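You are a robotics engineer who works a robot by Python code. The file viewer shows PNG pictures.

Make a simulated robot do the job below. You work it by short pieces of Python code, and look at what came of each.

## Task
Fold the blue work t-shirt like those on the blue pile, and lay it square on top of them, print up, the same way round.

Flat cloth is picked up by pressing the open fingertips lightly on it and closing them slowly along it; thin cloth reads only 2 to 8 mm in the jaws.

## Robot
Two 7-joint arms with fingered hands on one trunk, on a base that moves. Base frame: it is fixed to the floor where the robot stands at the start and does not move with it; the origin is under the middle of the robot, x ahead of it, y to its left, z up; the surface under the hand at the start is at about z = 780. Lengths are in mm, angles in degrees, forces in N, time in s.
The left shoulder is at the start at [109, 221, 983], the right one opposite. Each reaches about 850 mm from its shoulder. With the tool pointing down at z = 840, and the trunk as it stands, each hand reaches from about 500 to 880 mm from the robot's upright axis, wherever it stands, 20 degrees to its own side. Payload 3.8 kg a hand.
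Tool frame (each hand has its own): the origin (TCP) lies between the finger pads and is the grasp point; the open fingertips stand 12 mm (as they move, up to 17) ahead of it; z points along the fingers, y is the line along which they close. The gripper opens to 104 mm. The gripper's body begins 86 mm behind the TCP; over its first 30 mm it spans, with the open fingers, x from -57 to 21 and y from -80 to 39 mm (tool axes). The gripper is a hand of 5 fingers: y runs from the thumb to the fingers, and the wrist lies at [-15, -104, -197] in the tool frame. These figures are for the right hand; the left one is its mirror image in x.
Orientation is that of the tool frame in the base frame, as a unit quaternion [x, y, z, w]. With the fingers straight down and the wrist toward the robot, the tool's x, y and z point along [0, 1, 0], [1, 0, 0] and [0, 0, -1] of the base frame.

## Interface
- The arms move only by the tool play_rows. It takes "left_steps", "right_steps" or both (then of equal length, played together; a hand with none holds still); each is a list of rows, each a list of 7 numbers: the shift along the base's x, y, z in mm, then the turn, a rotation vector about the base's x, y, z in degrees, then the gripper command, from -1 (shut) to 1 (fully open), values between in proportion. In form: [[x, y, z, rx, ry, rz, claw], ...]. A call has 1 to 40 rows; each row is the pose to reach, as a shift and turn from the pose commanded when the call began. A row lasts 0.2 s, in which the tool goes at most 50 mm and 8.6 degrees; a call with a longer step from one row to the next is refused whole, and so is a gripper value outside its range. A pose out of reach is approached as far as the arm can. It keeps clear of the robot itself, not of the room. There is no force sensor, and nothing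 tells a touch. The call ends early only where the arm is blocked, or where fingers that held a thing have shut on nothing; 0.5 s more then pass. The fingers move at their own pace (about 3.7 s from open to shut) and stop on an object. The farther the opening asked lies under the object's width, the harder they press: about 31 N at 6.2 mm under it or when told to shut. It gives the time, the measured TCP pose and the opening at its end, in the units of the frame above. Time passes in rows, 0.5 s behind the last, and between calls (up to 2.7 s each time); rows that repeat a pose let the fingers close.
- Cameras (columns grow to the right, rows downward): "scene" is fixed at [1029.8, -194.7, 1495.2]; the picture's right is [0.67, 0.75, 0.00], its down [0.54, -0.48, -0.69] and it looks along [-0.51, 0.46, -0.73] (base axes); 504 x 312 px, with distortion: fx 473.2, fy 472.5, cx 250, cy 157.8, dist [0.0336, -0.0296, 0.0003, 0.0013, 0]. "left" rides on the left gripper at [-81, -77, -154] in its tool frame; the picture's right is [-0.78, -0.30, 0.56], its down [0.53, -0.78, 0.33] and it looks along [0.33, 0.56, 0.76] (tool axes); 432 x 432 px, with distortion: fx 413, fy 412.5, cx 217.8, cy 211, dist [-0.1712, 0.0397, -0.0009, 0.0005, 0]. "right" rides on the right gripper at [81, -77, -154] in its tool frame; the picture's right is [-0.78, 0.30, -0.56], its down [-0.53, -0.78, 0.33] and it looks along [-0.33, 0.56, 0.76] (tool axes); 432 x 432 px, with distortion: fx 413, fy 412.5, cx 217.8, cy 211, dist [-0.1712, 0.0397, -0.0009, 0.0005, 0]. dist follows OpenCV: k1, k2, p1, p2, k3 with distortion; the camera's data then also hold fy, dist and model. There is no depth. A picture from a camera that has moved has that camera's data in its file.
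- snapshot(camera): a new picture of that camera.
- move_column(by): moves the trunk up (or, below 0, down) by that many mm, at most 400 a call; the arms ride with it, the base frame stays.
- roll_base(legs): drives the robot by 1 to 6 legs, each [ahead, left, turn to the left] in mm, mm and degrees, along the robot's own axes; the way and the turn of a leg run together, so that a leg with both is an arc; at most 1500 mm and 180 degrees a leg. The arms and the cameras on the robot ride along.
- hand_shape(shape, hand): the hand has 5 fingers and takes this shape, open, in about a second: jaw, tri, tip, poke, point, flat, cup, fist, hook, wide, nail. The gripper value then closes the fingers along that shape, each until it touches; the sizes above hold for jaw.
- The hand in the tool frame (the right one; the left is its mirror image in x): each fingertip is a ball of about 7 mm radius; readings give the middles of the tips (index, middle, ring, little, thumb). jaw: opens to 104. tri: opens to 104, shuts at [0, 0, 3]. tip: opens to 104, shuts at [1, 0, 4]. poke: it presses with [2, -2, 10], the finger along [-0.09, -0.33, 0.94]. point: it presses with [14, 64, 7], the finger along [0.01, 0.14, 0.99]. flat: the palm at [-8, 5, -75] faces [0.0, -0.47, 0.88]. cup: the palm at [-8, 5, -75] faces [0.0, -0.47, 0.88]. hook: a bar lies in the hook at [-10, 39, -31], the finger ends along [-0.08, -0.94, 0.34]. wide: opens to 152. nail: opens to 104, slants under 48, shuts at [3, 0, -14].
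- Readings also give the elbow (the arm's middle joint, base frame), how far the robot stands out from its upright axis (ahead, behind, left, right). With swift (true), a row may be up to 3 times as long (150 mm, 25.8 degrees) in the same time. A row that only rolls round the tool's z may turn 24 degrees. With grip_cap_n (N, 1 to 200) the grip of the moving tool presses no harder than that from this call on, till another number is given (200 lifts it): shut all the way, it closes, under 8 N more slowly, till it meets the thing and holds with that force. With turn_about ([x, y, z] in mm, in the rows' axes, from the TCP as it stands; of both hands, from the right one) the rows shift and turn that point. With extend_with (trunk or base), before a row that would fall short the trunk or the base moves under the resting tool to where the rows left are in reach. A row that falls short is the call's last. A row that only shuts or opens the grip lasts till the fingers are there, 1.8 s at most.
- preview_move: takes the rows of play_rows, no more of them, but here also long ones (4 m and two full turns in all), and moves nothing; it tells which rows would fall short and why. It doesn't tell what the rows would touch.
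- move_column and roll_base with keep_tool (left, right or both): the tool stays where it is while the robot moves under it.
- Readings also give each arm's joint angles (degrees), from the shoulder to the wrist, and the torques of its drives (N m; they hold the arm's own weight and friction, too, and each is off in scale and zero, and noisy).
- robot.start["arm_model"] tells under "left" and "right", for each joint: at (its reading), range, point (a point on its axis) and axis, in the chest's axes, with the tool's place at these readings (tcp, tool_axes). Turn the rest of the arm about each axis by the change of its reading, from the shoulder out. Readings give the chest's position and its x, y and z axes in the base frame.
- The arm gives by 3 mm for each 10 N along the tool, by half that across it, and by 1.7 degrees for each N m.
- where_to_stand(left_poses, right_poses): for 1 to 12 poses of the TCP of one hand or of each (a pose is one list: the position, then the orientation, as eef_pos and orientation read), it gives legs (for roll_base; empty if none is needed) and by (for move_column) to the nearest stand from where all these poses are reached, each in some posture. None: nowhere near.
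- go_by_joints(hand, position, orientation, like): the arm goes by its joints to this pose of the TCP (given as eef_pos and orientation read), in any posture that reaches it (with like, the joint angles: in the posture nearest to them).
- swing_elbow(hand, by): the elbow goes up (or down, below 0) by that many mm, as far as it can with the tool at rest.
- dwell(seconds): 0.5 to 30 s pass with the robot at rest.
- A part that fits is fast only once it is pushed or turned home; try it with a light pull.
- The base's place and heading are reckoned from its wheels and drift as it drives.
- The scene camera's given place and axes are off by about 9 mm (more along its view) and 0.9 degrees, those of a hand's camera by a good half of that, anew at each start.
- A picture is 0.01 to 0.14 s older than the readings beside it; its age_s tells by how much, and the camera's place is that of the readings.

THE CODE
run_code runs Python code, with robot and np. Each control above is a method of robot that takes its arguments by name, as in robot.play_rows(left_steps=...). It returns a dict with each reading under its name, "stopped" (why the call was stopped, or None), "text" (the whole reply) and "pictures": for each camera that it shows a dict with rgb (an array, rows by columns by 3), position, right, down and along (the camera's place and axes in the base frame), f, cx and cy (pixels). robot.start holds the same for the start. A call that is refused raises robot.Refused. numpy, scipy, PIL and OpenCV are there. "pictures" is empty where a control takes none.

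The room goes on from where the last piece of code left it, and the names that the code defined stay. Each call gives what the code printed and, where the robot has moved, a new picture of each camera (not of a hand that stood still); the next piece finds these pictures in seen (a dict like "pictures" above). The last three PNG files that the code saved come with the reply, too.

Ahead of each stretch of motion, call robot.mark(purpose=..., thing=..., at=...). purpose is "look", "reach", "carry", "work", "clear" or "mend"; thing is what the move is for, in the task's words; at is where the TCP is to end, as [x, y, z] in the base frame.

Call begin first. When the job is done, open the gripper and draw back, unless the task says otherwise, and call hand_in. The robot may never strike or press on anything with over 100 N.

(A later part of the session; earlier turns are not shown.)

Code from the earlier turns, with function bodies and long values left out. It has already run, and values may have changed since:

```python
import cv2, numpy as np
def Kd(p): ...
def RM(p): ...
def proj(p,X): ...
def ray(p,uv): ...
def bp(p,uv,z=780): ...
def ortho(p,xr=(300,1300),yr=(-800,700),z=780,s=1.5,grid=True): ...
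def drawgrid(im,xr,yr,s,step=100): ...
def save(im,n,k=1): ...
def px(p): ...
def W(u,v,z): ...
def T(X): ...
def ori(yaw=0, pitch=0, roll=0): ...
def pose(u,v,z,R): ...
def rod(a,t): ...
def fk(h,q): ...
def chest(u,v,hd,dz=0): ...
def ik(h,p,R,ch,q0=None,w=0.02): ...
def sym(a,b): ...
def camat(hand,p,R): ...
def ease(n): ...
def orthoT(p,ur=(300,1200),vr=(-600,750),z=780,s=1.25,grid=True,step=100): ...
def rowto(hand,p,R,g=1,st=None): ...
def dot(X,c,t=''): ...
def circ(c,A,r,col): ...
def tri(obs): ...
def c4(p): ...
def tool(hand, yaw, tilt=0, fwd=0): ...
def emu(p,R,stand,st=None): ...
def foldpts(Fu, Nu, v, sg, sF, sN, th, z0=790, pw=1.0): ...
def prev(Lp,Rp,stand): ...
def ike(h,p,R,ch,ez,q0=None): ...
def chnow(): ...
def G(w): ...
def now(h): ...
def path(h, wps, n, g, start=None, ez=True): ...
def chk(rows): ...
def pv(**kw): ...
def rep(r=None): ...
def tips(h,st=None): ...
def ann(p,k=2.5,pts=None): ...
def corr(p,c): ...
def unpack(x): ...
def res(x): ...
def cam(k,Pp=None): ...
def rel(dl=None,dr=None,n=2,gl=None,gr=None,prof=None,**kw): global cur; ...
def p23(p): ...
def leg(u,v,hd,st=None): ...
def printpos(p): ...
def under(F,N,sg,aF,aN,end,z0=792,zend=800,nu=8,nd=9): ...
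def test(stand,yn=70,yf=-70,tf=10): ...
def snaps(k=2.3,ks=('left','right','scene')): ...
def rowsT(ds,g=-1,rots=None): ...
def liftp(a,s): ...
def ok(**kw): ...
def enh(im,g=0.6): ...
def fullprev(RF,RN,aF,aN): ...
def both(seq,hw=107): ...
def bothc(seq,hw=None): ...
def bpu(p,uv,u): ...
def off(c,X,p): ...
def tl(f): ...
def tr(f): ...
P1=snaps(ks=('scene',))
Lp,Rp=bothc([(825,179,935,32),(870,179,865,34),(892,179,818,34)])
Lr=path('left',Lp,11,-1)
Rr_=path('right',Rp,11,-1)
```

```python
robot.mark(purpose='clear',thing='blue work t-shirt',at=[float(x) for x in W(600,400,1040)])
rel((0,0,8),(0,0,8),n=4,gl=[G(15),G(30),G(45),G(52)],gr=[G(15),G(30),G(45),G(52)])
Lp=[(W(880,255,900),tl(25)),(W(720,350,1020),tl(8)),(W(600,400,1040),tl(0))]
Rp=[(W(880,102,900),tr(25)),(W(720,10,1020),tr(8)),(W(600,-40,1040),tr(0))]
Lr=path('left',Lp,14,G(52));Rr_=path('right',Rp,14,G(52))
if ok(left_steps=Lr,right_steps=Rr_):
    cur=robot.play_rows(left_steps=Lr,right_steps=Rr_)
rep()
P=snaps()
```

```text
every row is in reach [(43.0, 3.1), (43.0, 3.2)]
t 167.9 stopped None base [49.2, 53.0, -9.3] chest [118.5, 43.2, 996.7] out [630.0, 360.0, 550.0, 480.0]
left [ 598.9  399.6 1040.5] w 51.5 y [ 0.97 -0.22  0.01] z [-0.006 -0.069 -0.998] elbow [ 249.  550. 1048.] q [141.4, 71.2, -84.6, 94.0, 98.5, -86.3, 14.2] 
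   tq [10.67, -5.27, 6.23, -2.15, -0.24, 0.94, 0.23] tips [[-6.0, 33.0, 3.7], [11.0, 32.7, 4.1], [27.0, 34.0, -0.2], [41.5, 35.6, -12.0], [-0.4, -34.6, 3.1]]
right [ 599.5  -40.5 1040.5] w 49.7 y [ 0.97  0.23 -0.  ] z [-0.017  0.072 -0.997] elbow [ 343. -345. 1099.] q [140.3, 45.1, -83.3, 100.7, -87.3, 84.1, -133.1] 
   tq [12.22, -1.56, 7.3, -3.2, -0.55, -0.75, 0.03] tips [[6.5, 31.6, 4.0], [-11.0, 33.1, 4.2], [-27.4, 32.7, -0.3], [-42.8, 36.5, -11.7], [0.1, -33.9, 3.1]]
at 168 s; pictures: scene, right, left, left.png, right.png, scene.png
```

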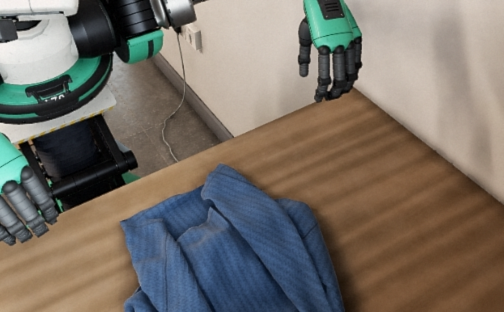

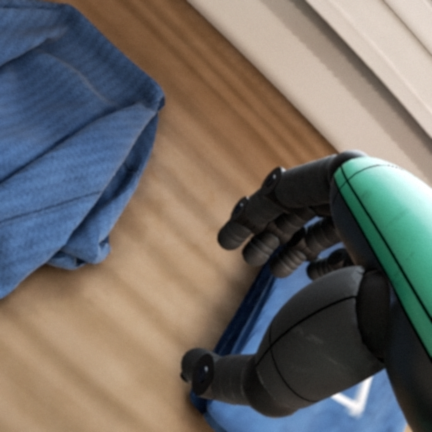

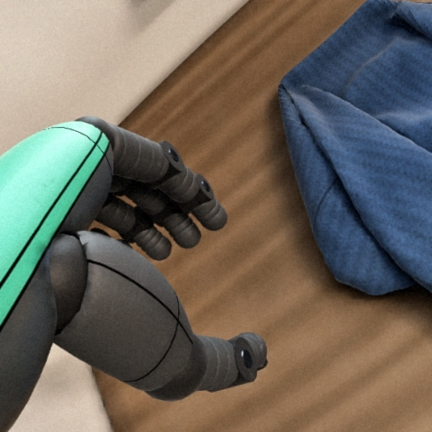

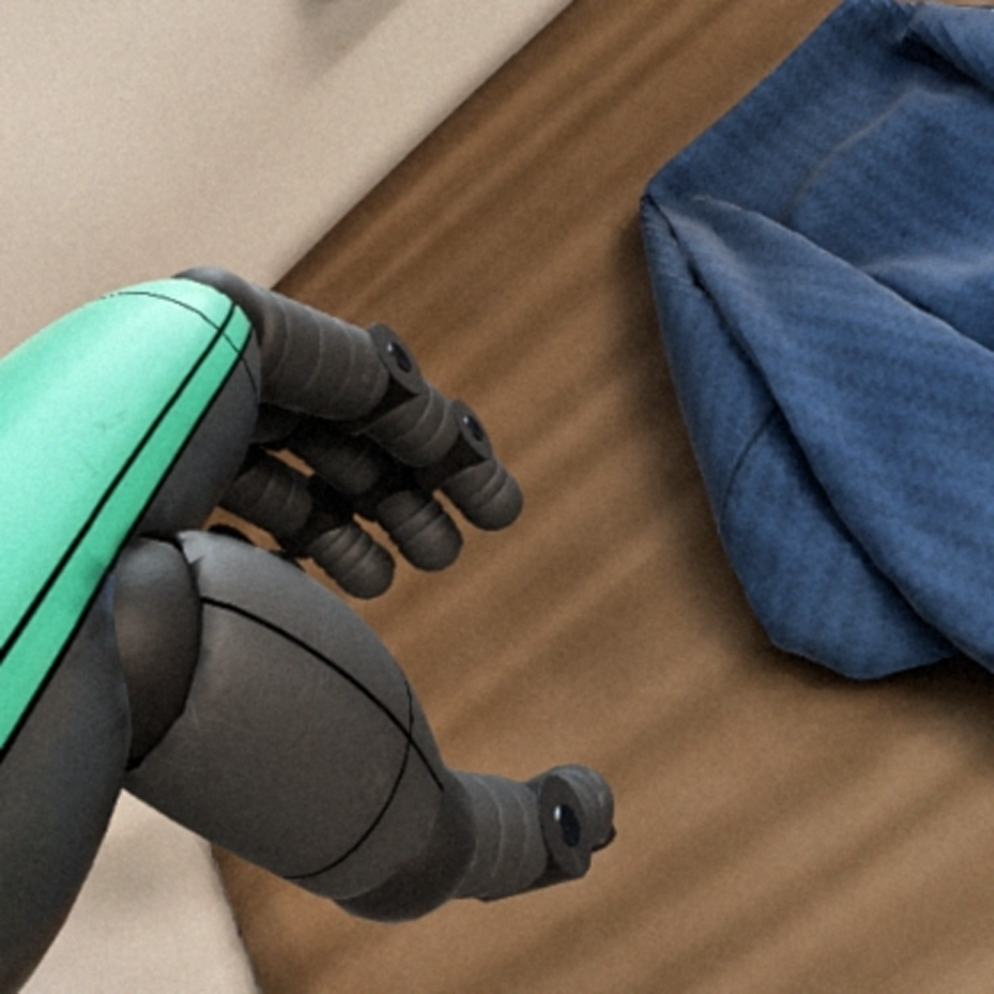

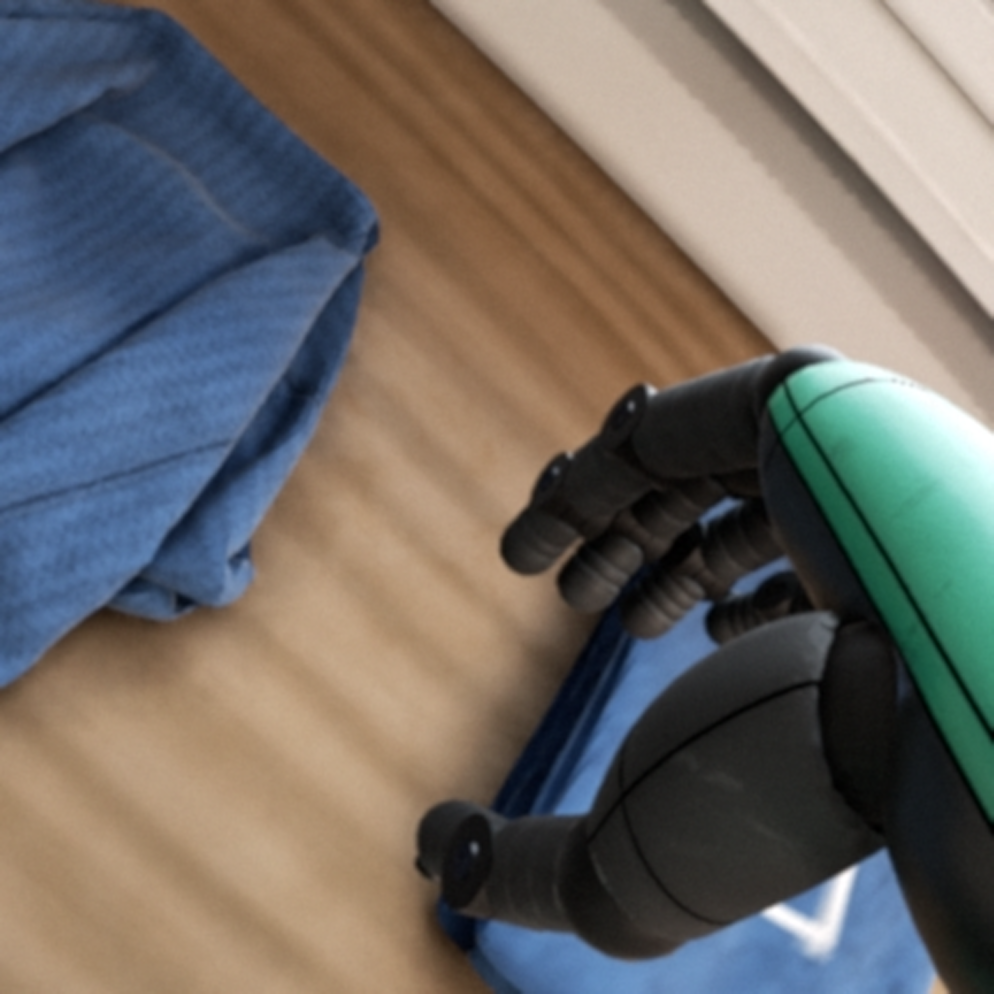

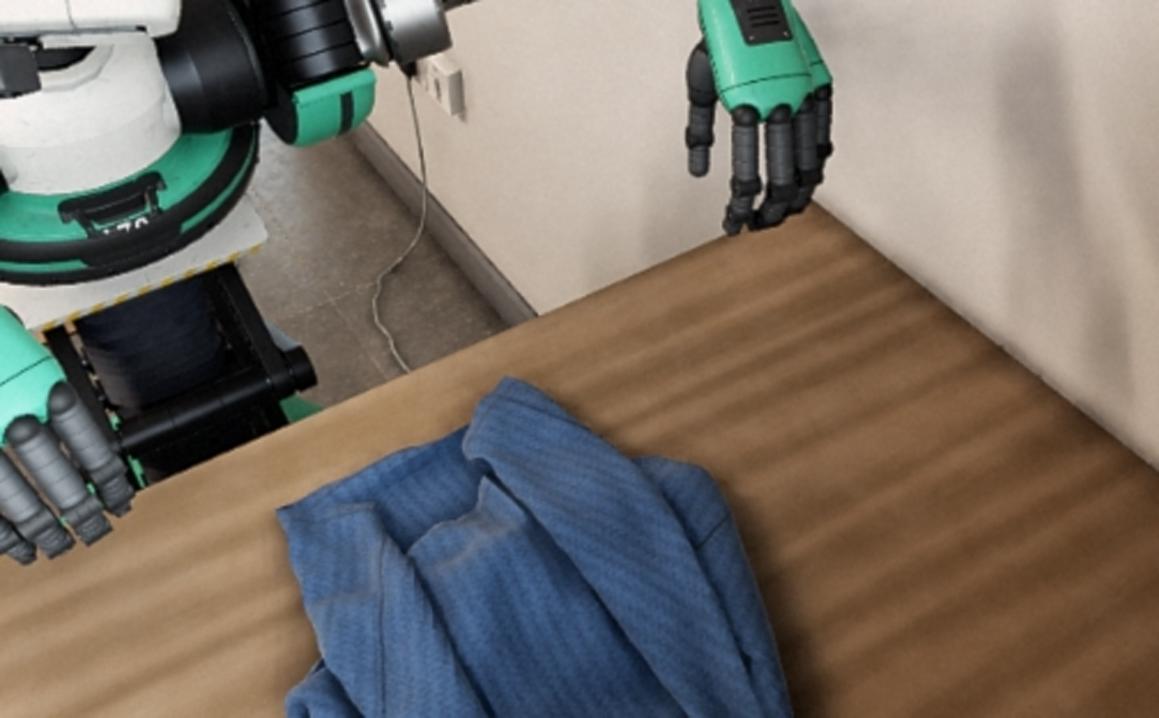

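```python
def avg(c,n=8):
    ps=[robot.snapshot(camera=c)['pictures'][c] for _ in range(n)]
    d=dict(ps[-1]);d['f32']=np.mean([p['rgb'].astype(np.float32) for p in ps],0);d['rgb']=d['f32'].round().astype(np.uint8);return d
A={c:avg(c) for c in ('scene','left','right')}
def stretch(im,lo=10,hi=170):
    return (np.clip((im.astype(np.float32)-lo)/(hi-lo),0,1)*255).astype(np.uint8)
save(stretch(A['scene']['f32'][150:312,110:355]),'a.png',5.5)
o=[orthoT(cam(k,A),(400,950),(-50,450),z=800,s=0.8,step=50) for k in ('scene','left','right')]
save(stretch(np.hstack(o),0,190),'b.png')
```

```text
at 168 s; pictures: a.png, b.png
```

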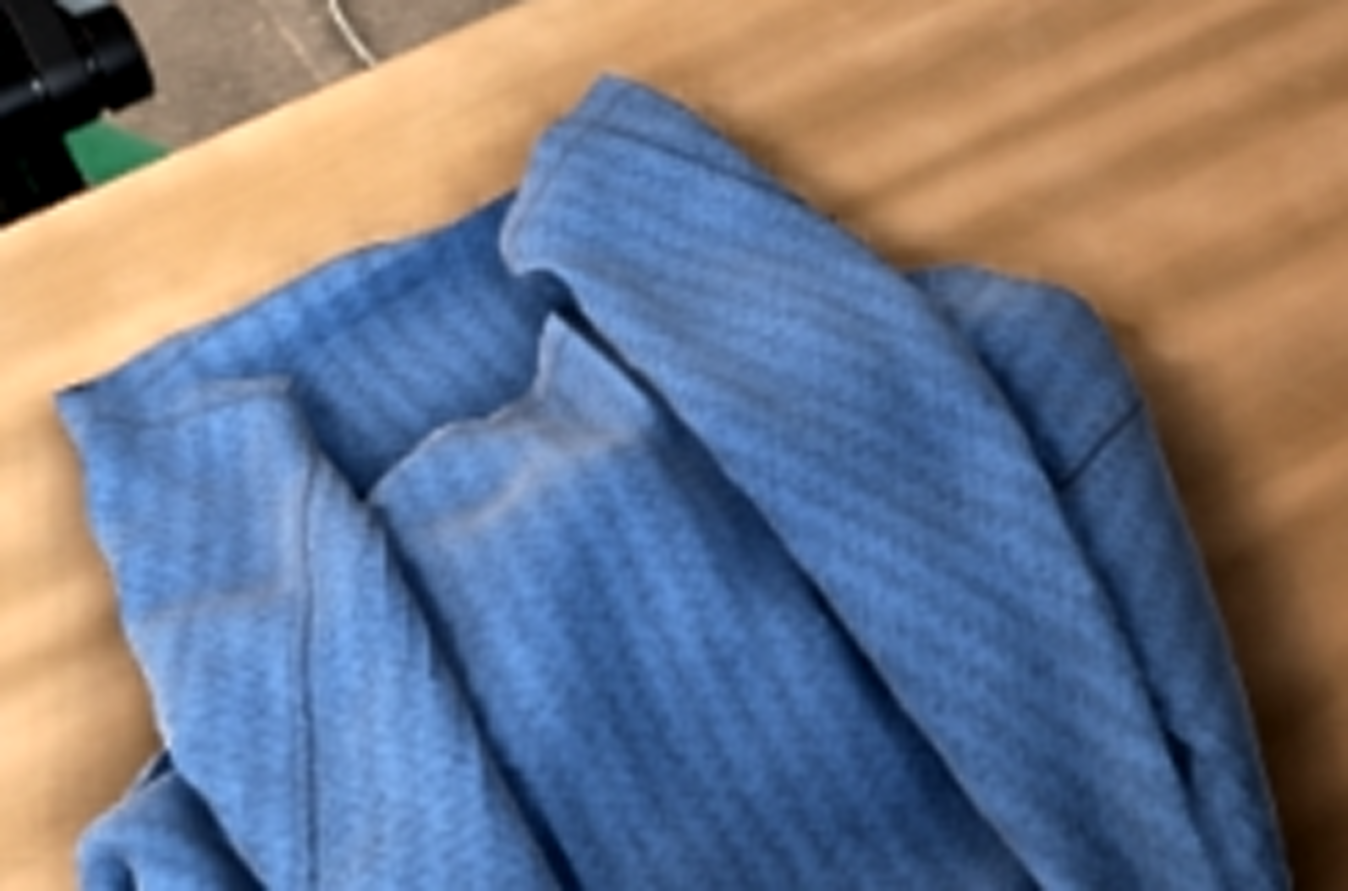

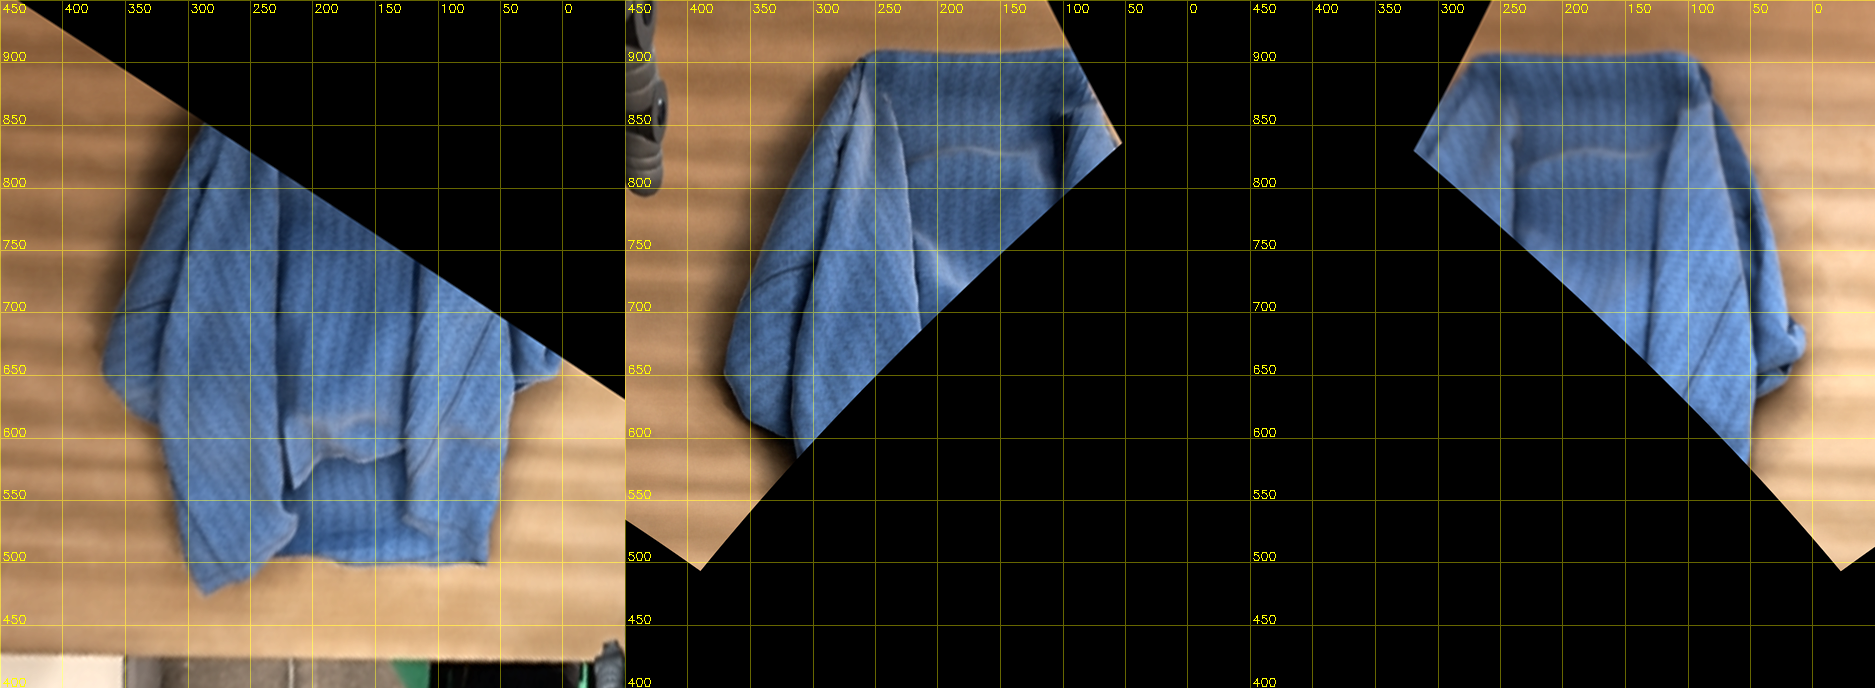

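```python
robot.mark(purpose='mend',thing='blue work t-shirt',at=[float(x) for x in W(545,112,890)])
cur=robot.roll_base(legs=[leg(-60,70,0)])
Lp=[(W(490,330,930),tl(0))]
Rp=[(W(540,105,890),tool('right',5,0,0))]
Lr=path('left',Lp,8,G(52));Rr_=path('right',Rp,8,G(52))
if ok(left_steps=Lr,right_steps=Rr_):
    cur=robot.play_rows(left_steps=Lr,right_steps=Rr_)
rep()
A={c:avg(c,5) for c in ('scene','left','right')}
for k in A: save(stretch(A[k]['f32'],0,200),k+'.png',2.3)
```

```text
every row is in reach [(21.0, 0.1), (32.0, 1.4)]
t 171.9 stopped None base [-48.0, 83.5, -9.3] chest [22.1, 68.5, 996.1] out [670.0, 380.0, 560.0, 360.0]
left [489.1 329.5 930.3] w 51.5 y [ 0.97 -0.23 -0.  ] z [-0.015 -0.063 -0.998] elbow [ 144.  567. 1020.] q [131.2, 75.2, -87.8, 115.0, 89.7, -73.5, 30.1] 
   tq [10.25, -2.51, 6.83, -2.94, -0.38, 0.86, 0.15] tips [[-6.0, 33.0, 3.7], [11.0, 32.7, 4.1], [27.0, 34.0, -0.2], [41.5, 35.6, -12.0], [-0.4, -34.6, 3.1]]
right [540.  105.3 890.6] w 49.7 y [1.   0.09 0.  ] z [ 0.003  0.    -1.   ] elbow [ 316. -225. 1079.] q [131.0, 20.6, -96.0, 94.9, -106.0, 76.9, -107.6] 
   tq [14.25, 0.63, 7.96, -2.81, -0.64, -0.3, 0.0] tips [[6.5, 31.6, 4.0], [-11.0, 33.1, 4.2], [-27.4, 32.7, -0.3], [-42.8, 36.5, -11.7], [0.1, -33.9, 3.1]]
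at 172 s; pictures: scene, right, left, scene.png, left.png, right.png
```

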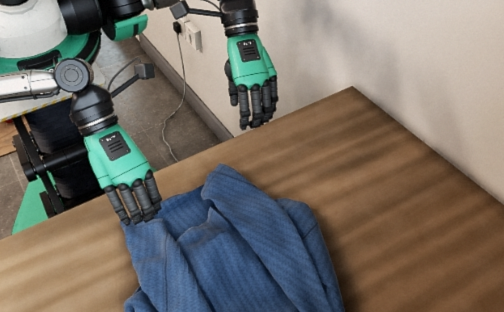

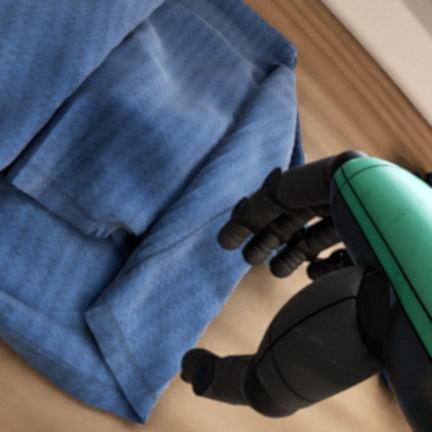

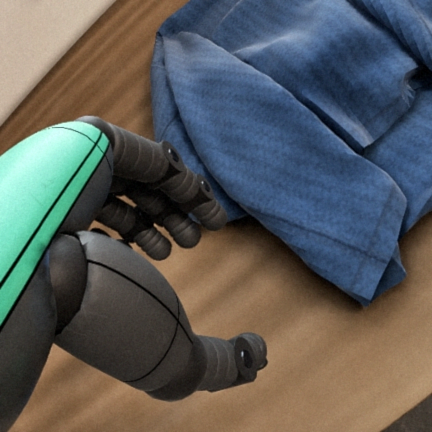

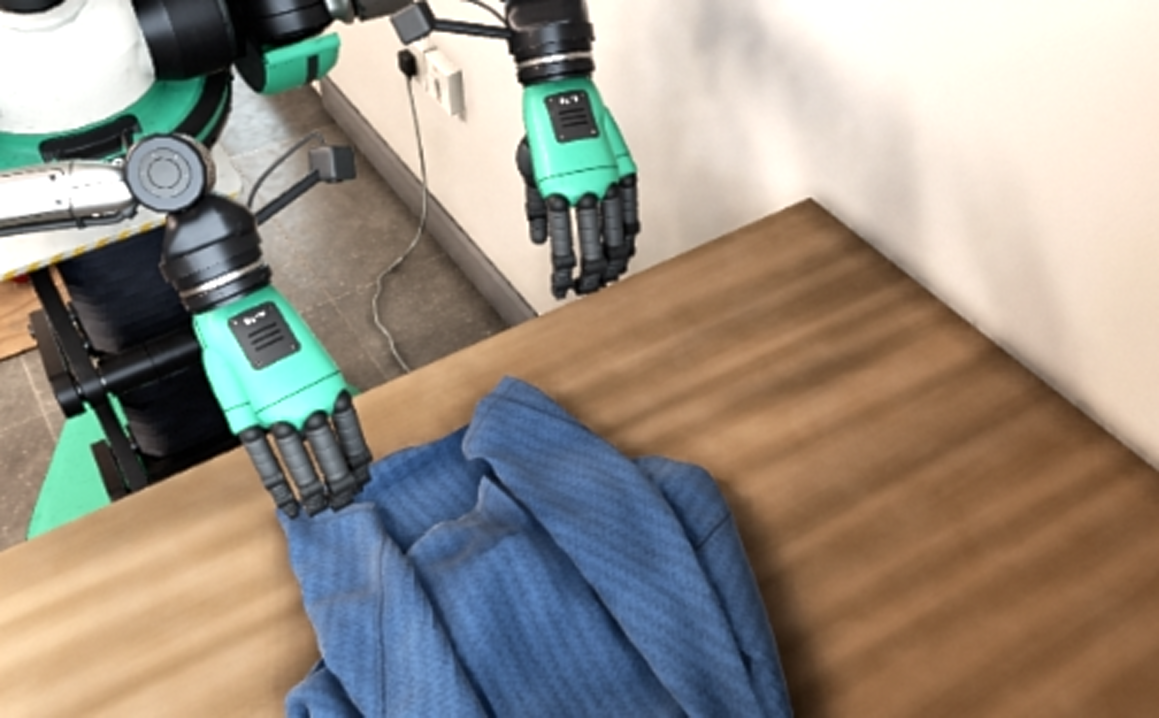

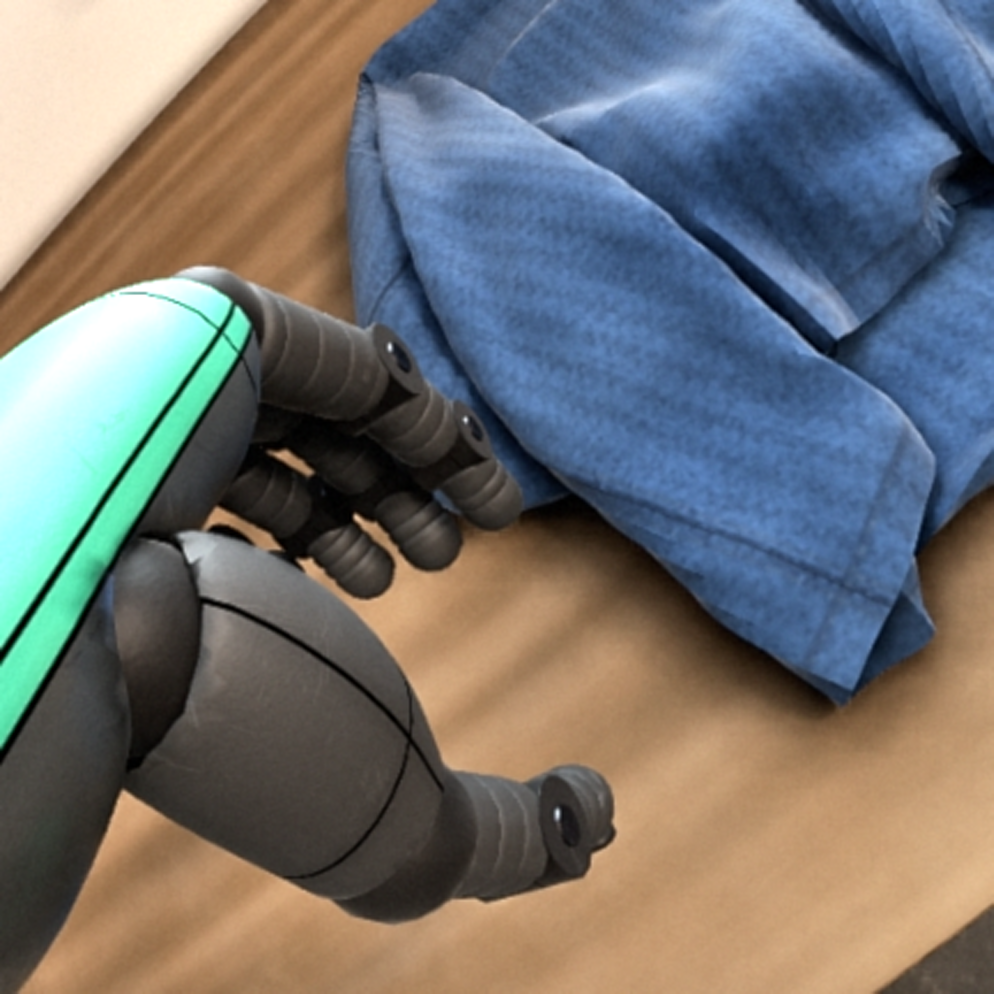

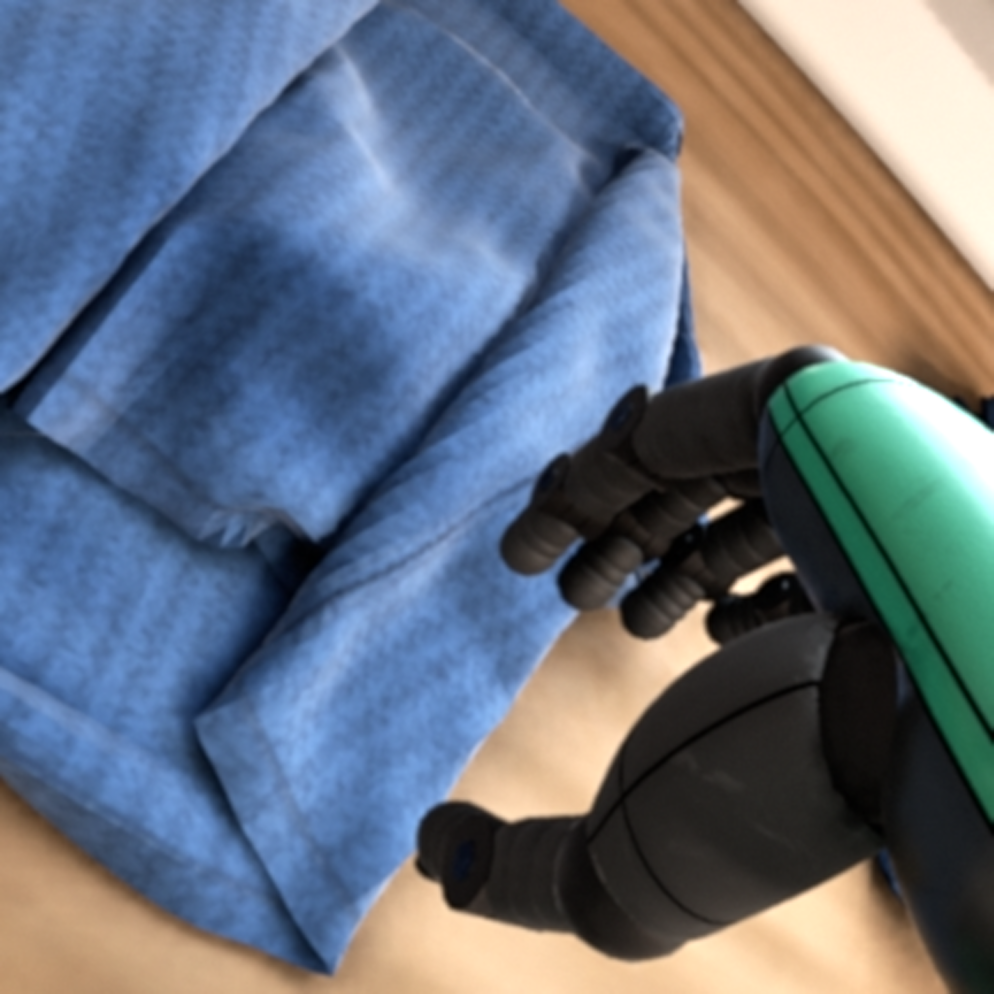

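```python
cs,cl,cr=[cam(k,A) for k in('scene','left','right')]
def sc(p): return (np.array(p,float)+.5)/5.5-.5+[110,150]
def tt(n,obs):
    X,e=tri(obs);print(n,T(X).round(1),e)
tt('R seam end',[(cs,sc((290,378))),(cr,p23((198,722)))])
tt('R fold corner',[(cs,sc((55,393))),(cr,p23((332,973)))])
tt('L fold corner',[(cs,sc((605,73))),(cl,p23((850,695)))])
tt('L seam x stitch',[(cs,sc((592,125))),(cl,p23((848,585)))])
tt('L ridge corner',[(cs,sc((503,235))),(cl,p23((935,462)))])
tt('front hem corner',[(cs,sc((553,312))),(cl,p23((858,325))),(cr,p23((30,420)))])
tt('front hem corner R',[(cs,sc((365,497))),(cl,p23((965,155))),(cr,p23((320,540)))])
tt('L crest',[(cl,p23((365,75))),(Pl:=cam('left',P),p23((645,195)))])
print(T(bp(cl,p23([(933,635),(842,707)]),783)))
save(stretch(A['left']['f32'][130:330,250:432],0,170),'a.png',5)
save(stretch(A['right']['f32'][200:432,0:230],0,190),'b.png',4.3)
```

```text
R seam end [527.7 133.8 788.2] [[1.4, -0.2], [2.5, 3.4]]
R fold corner [488.3  65.4 785.2] [[1.3, 0.2], [2.0, 3.1]]
L fold corner [473.  288.  798.7] [[0.3, -0.1], [0.8, -0.2]]
L seam x stitch [497.5 267.4 805.2] [[-0.1, 0.0], [-0.3, 0.1]]
L ridge corner [514.  219.9 791.7] [[-0.3, 0.0], [-0.9, 0.3]]
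front hem corner [562.3 212.3 808.6] [[-0.9, -1.1], [-7.8, 4.6], [8.2, 6.5]]
front hem corner R [589.6 131.1 797.9] [[1.4, -0.5], [-2.4, 1.1], [4.1, 5.4]]
L crest [898.6 260.6 804.2] [[-0.0, 0.0], [0.0, -0.1]]
[[474.77542173 257.38406832 783.        ]
 [476.00431584 293.2973373  783.        ]]
at 172 s; pictures: a.png, b.png
```

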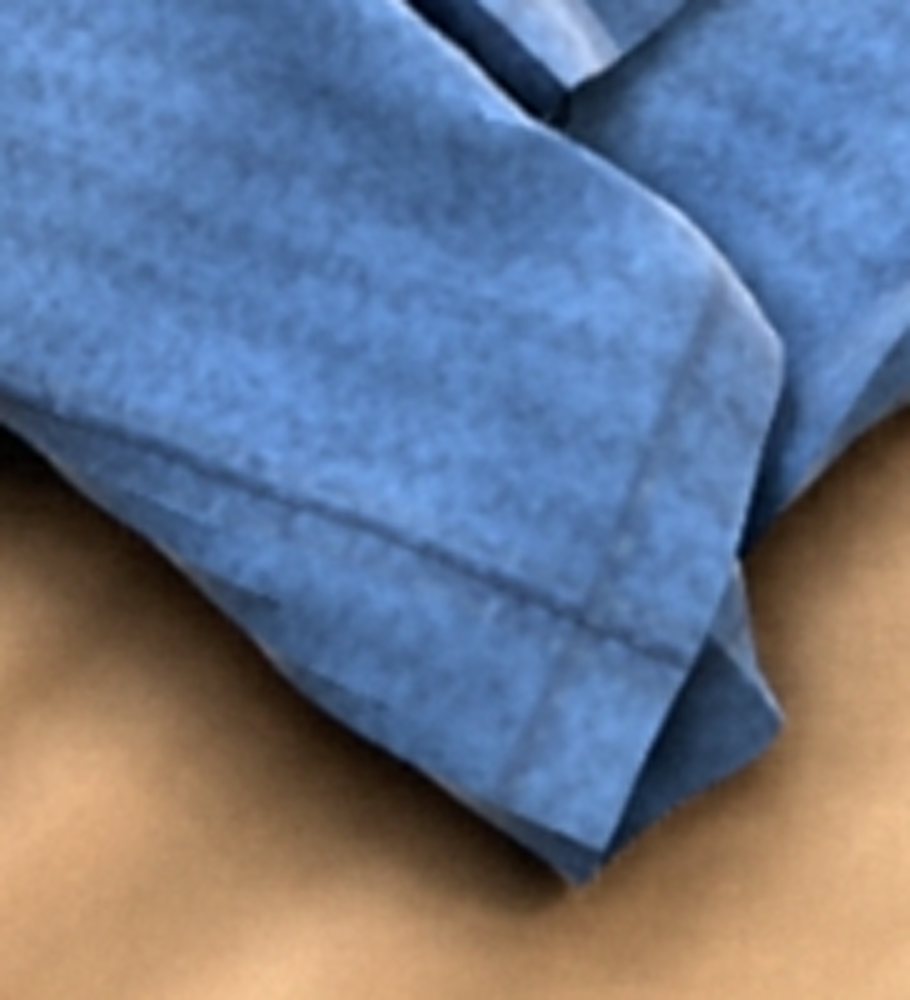

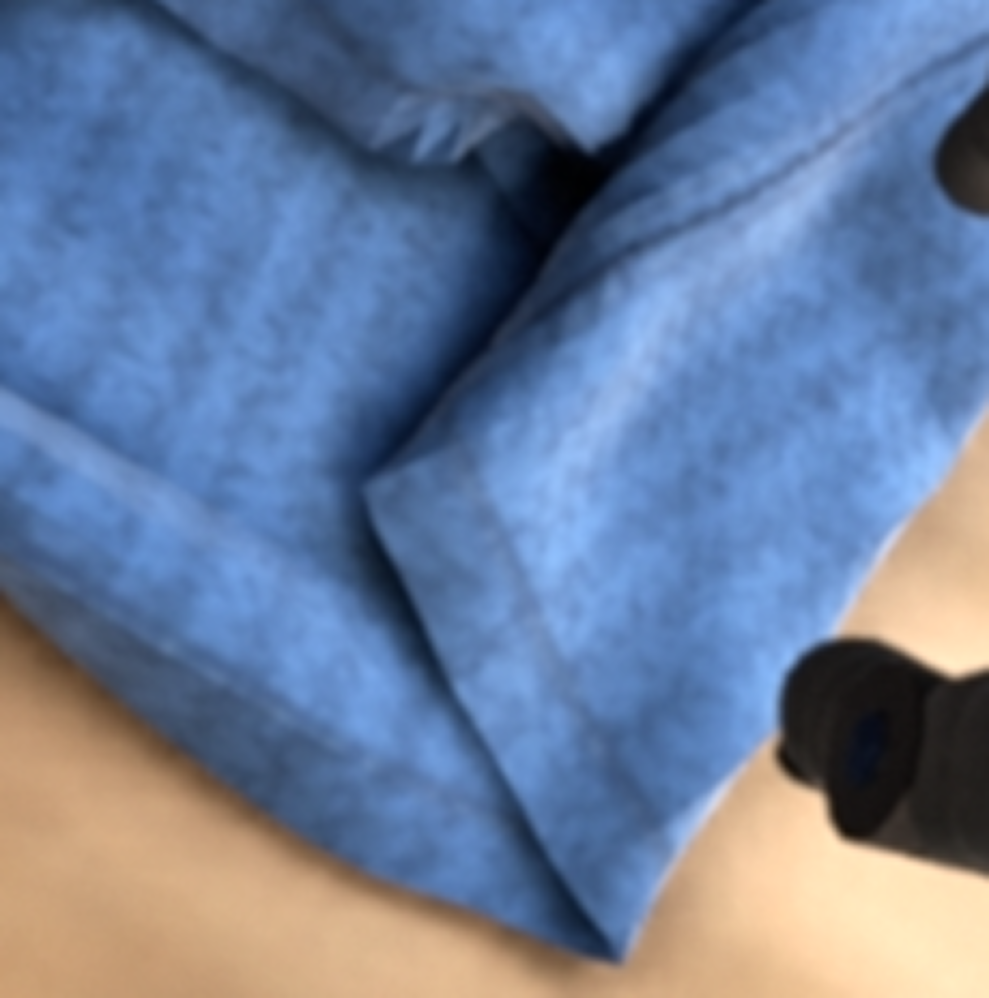

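```python
robot.mark(purpose='mend',thing='blue work t-shirt, right hem corner',at=[float(x) for x in W(541,113,797)])
Rg=tool('right',-20,0,0)
Rr_=path('right',[(W(541,113,830),Rg),(W(541,113,797.3),Rg)],8,G(52))
if ok(right_steps=Rr_):
    cur=robot.play_rows(right_steps=Rr_)
rep()
P=snaps(ks=('right','left'))
```

```text
every row is in reach [(17.0, 5.0)]
t 174.4 stopped None base [-48.0, 83.5, -9.3] chest [22.0, 68.6, 996.0] out [660.0, 380.0, 560.0, 360.0]
left [489.2 329.7 930.4] w 51.5 y [ 0.97 -0.23 -0.  ] z [-0.016 -0.064 -0.998] elbow [ 144.  568. 1020.] q [131.2, 75.2, -87.8, 114.9, 89.8, -73.5, 30.1] 
   tq [10.71, -2.56, 6.9, -2.54, -0.42, 0.8, 0.2] tips [[-6.0, 33.0, 3.7], [11.0, 32.7, 4.1], [27.0, 34.0, -0.2], [41.5, 35.6, -12.0], [-0.4, -34.6, 3.1]]
right [540.2 113.2 797.5] w 50.8 y [ 0.94 -0.34 -0.  ] z [-0.003  0.003 -1.   ] elbow [ 333. -174. 1048.] q [124.9, 10.4, -103.6, 89.8, -112.3, 85.2, -78.7] 
   tq [14.77, 0.52, 6.98, -1.77, -0.56, -0.11, 0.06] tips [[5.8, 33.1, 4.9], [-11.0, 33.1, 4.2], [-27.4, 32.7, -0.3], [-42.8, 36.5, -11.7], [0.1, -33.9, 3.1]]
at 174 s; pictures: scene, right, right.png, left.png
```

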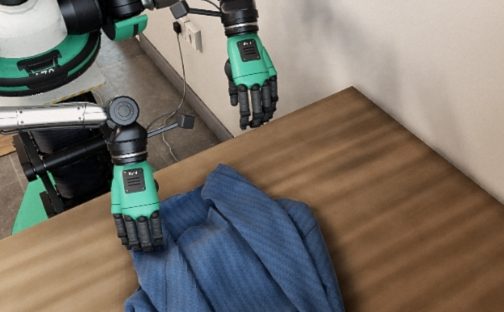

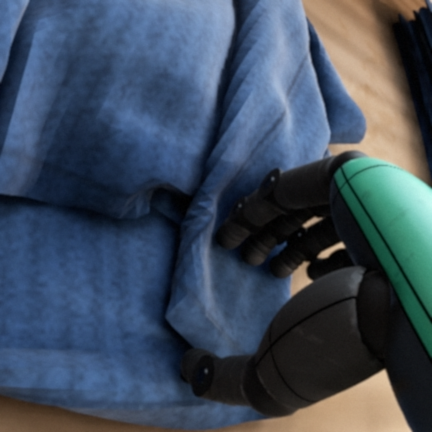

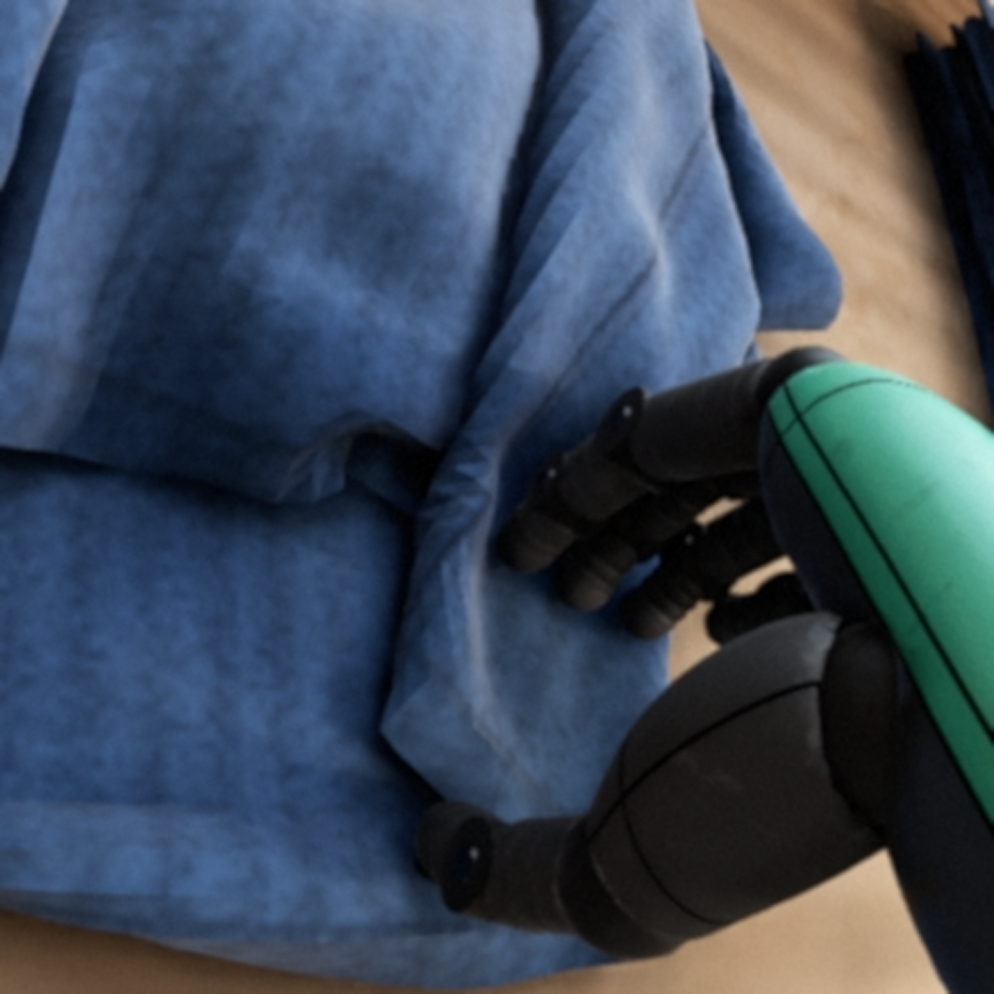

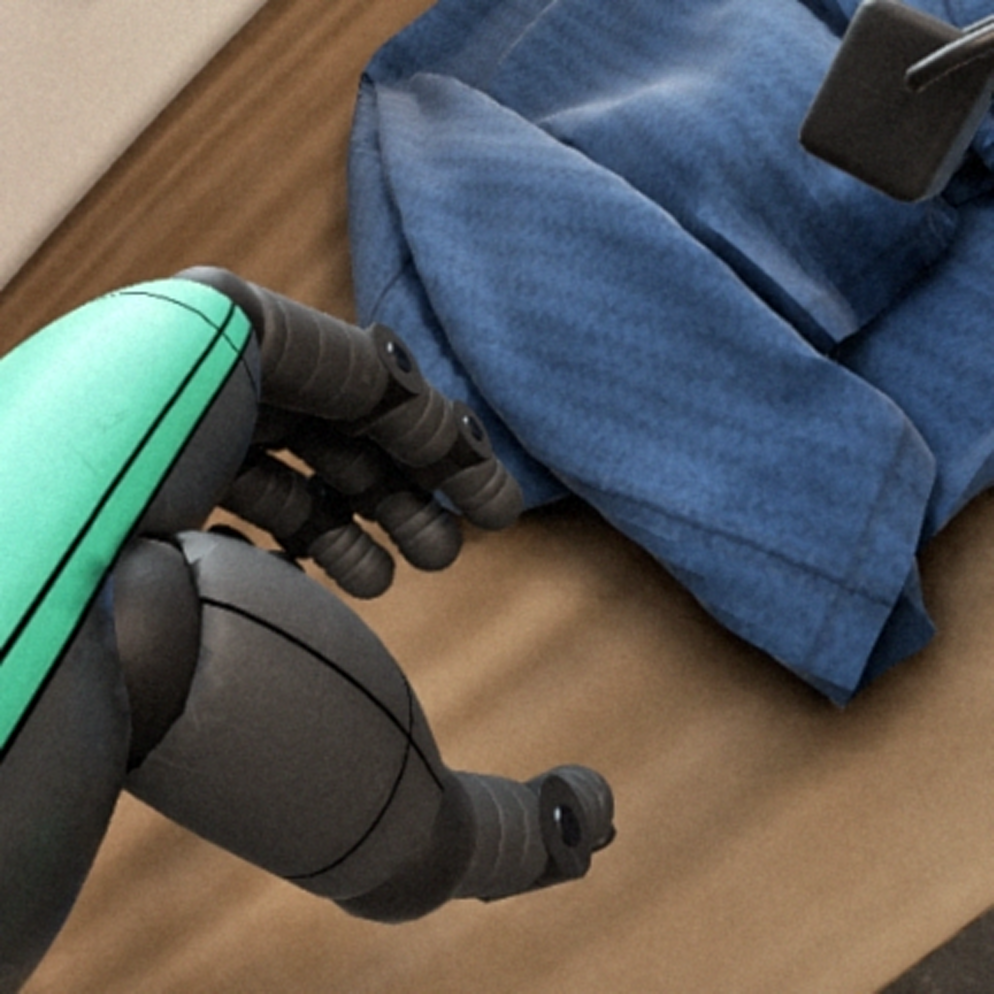

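```python
gs=[G(w) for w in (44,36,28,20,12,5,0,0)]
rel(None,(0,0,0),n=8,gr=gs)
rep()
P=snaps(ks=('right',))
```

```text
t 176.8 stopped None base [-48.0, 83.5, -9.3] chest [22.3, 68.6, 996.0] out [650.0, 380.0, 560.0, 360.0]
left [489.3 329.8 930.4] w 51.5 y [ 0.97 -0.23 -0.  ] z [-0.016 -0.064 -0.998] elbow [ 144.  568. 1020.] q [131.2, 75.2, -87.8, 114.9, 89.8, -73.5, 30.1] 
   tq [10.64, -2.58, 6.85, -2.5, -0.41, 0.79, 0.21] tips [[-6.0, 33.0, 3.7], [11.0, 32.7, 4.1], [27.0, 34.0, -0.2], [41.5, 35.6, -12.0], [-0.4, -34.6, 3.1]]
right [540.4 113.4 797. ] w 4.3 y [ 0.94 -0.34 -0.01] z [-0.005  0.003 -1.   ] elbow [ 333. -174. 1048.] q [124.9, 10.4, -103.6, 89.8, -112.3, 85.1, -78.7] 
   tq [14.74, 1.11, 7.1, -2.18, -0.66, -0.13, 0.08] tips [[11.4, 7.4, 2.6], [-10.7, 9.5, 3.5], [-27.3, 4.8, 0.1], [-42.8, 6.9, -12.5], [-0.4, 4.9, -2.6]]
at 177 s; pictures: scene, right, right.png
```

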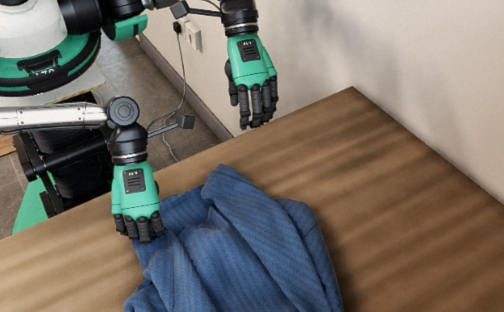

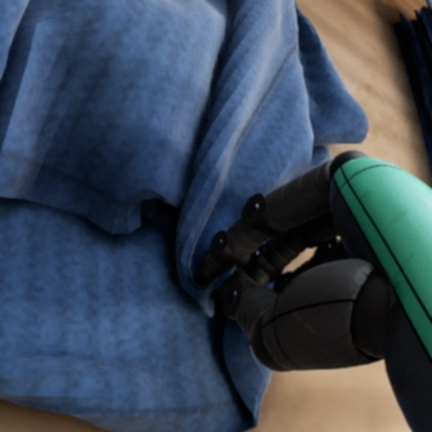

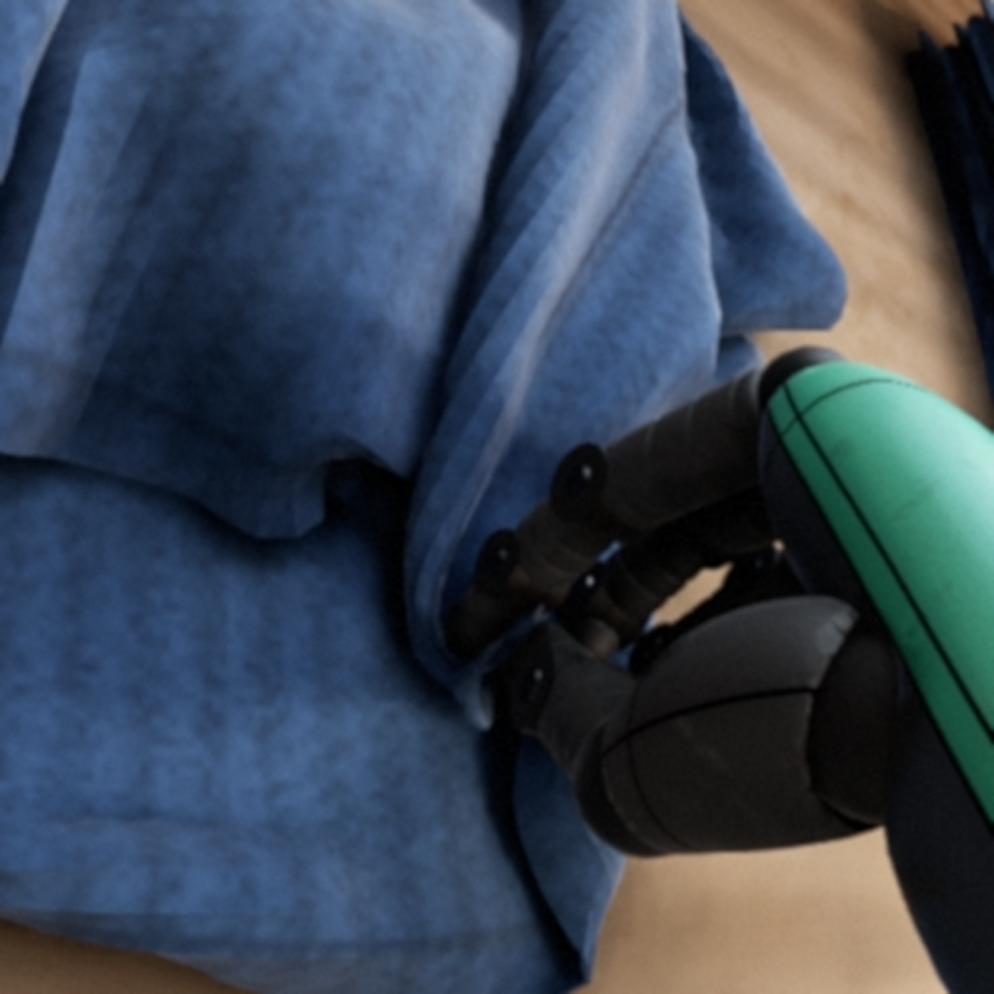

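```python
robot.mark(purpose='mend',thing='blue work t-shirt, left hem corner',at=[float(x) for x in W(499,263,801)])
Lg=tool('left',5,0,0)
Rr_=path('right',[(W(536,95,845),tool('right',-15,0,0)),(W(520,25,872),tool('right',0,0,0))],8,-1)
Rr_+= [Rr_[-1]]*5
Lr=path('left',[(W(495,285,880),tool('left',-2,0,0)),(W(499,263,835),Lg),(W(499,263,801.5),Lg)],13,G(52))
if ok(left_steps=Lr,right_steps=Rr_):
    cur=robot.play_rows(left_steps=Lr,right_steps=Rr_)
rep()
P=snaps()
```

```text
every row is in reach [(14.0, 2.3), (19.0, 3.6)]
t 180.2 stopped None base [-48.0, 83.5, -9.3] chest [22.1, 68.7, 996.8] out [630.0, 380.0, 540.0, 430.0]
left [498.8 263.1 801.8] w 51.5 y [ 1.    0.09 -0.  ] z [-0.001 -0.007 -1.   ] elbow [ 203.  539. 1013.] q [123.1, 62.9, -100.8, 123.6, 60.5, -72.7, 71.4] 
   tq [12.23, -0.44, 6.89, -1.49, -0.84, 0.36, 0.23] tips [[-6.0, 33.0, 3.7], [11.0, 32.7, 4.1], [27.0, 34.0, -0.2], [41.5, 35.6, -12.0], [-0.4, -34.6, 3.1]]
right [519.5  24.1 871.6] w 0.7 y [ 1.   -0.01  0.01] z [ 0.006 -0.002 -1.   ] elbow [ 287. -294. 1071.] q [131.7, 35.2, -98.7, 109.3, -108.8, 78.1, -102.7] 
   tq [14.02, -0.24, 7.83, -2.51, -0.72, -0.35, 0.04] tips [[8.9, 8.0, 4.4], [-10.7, 9.8, 4.7], [-26.9, 1.7, 0.3], [-43.5, 3.7, -11.9], [-0.9, 5.6, -3.2]]
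at 180 s; pictures: scene, right, left, left.png, right.png, scene.png
```

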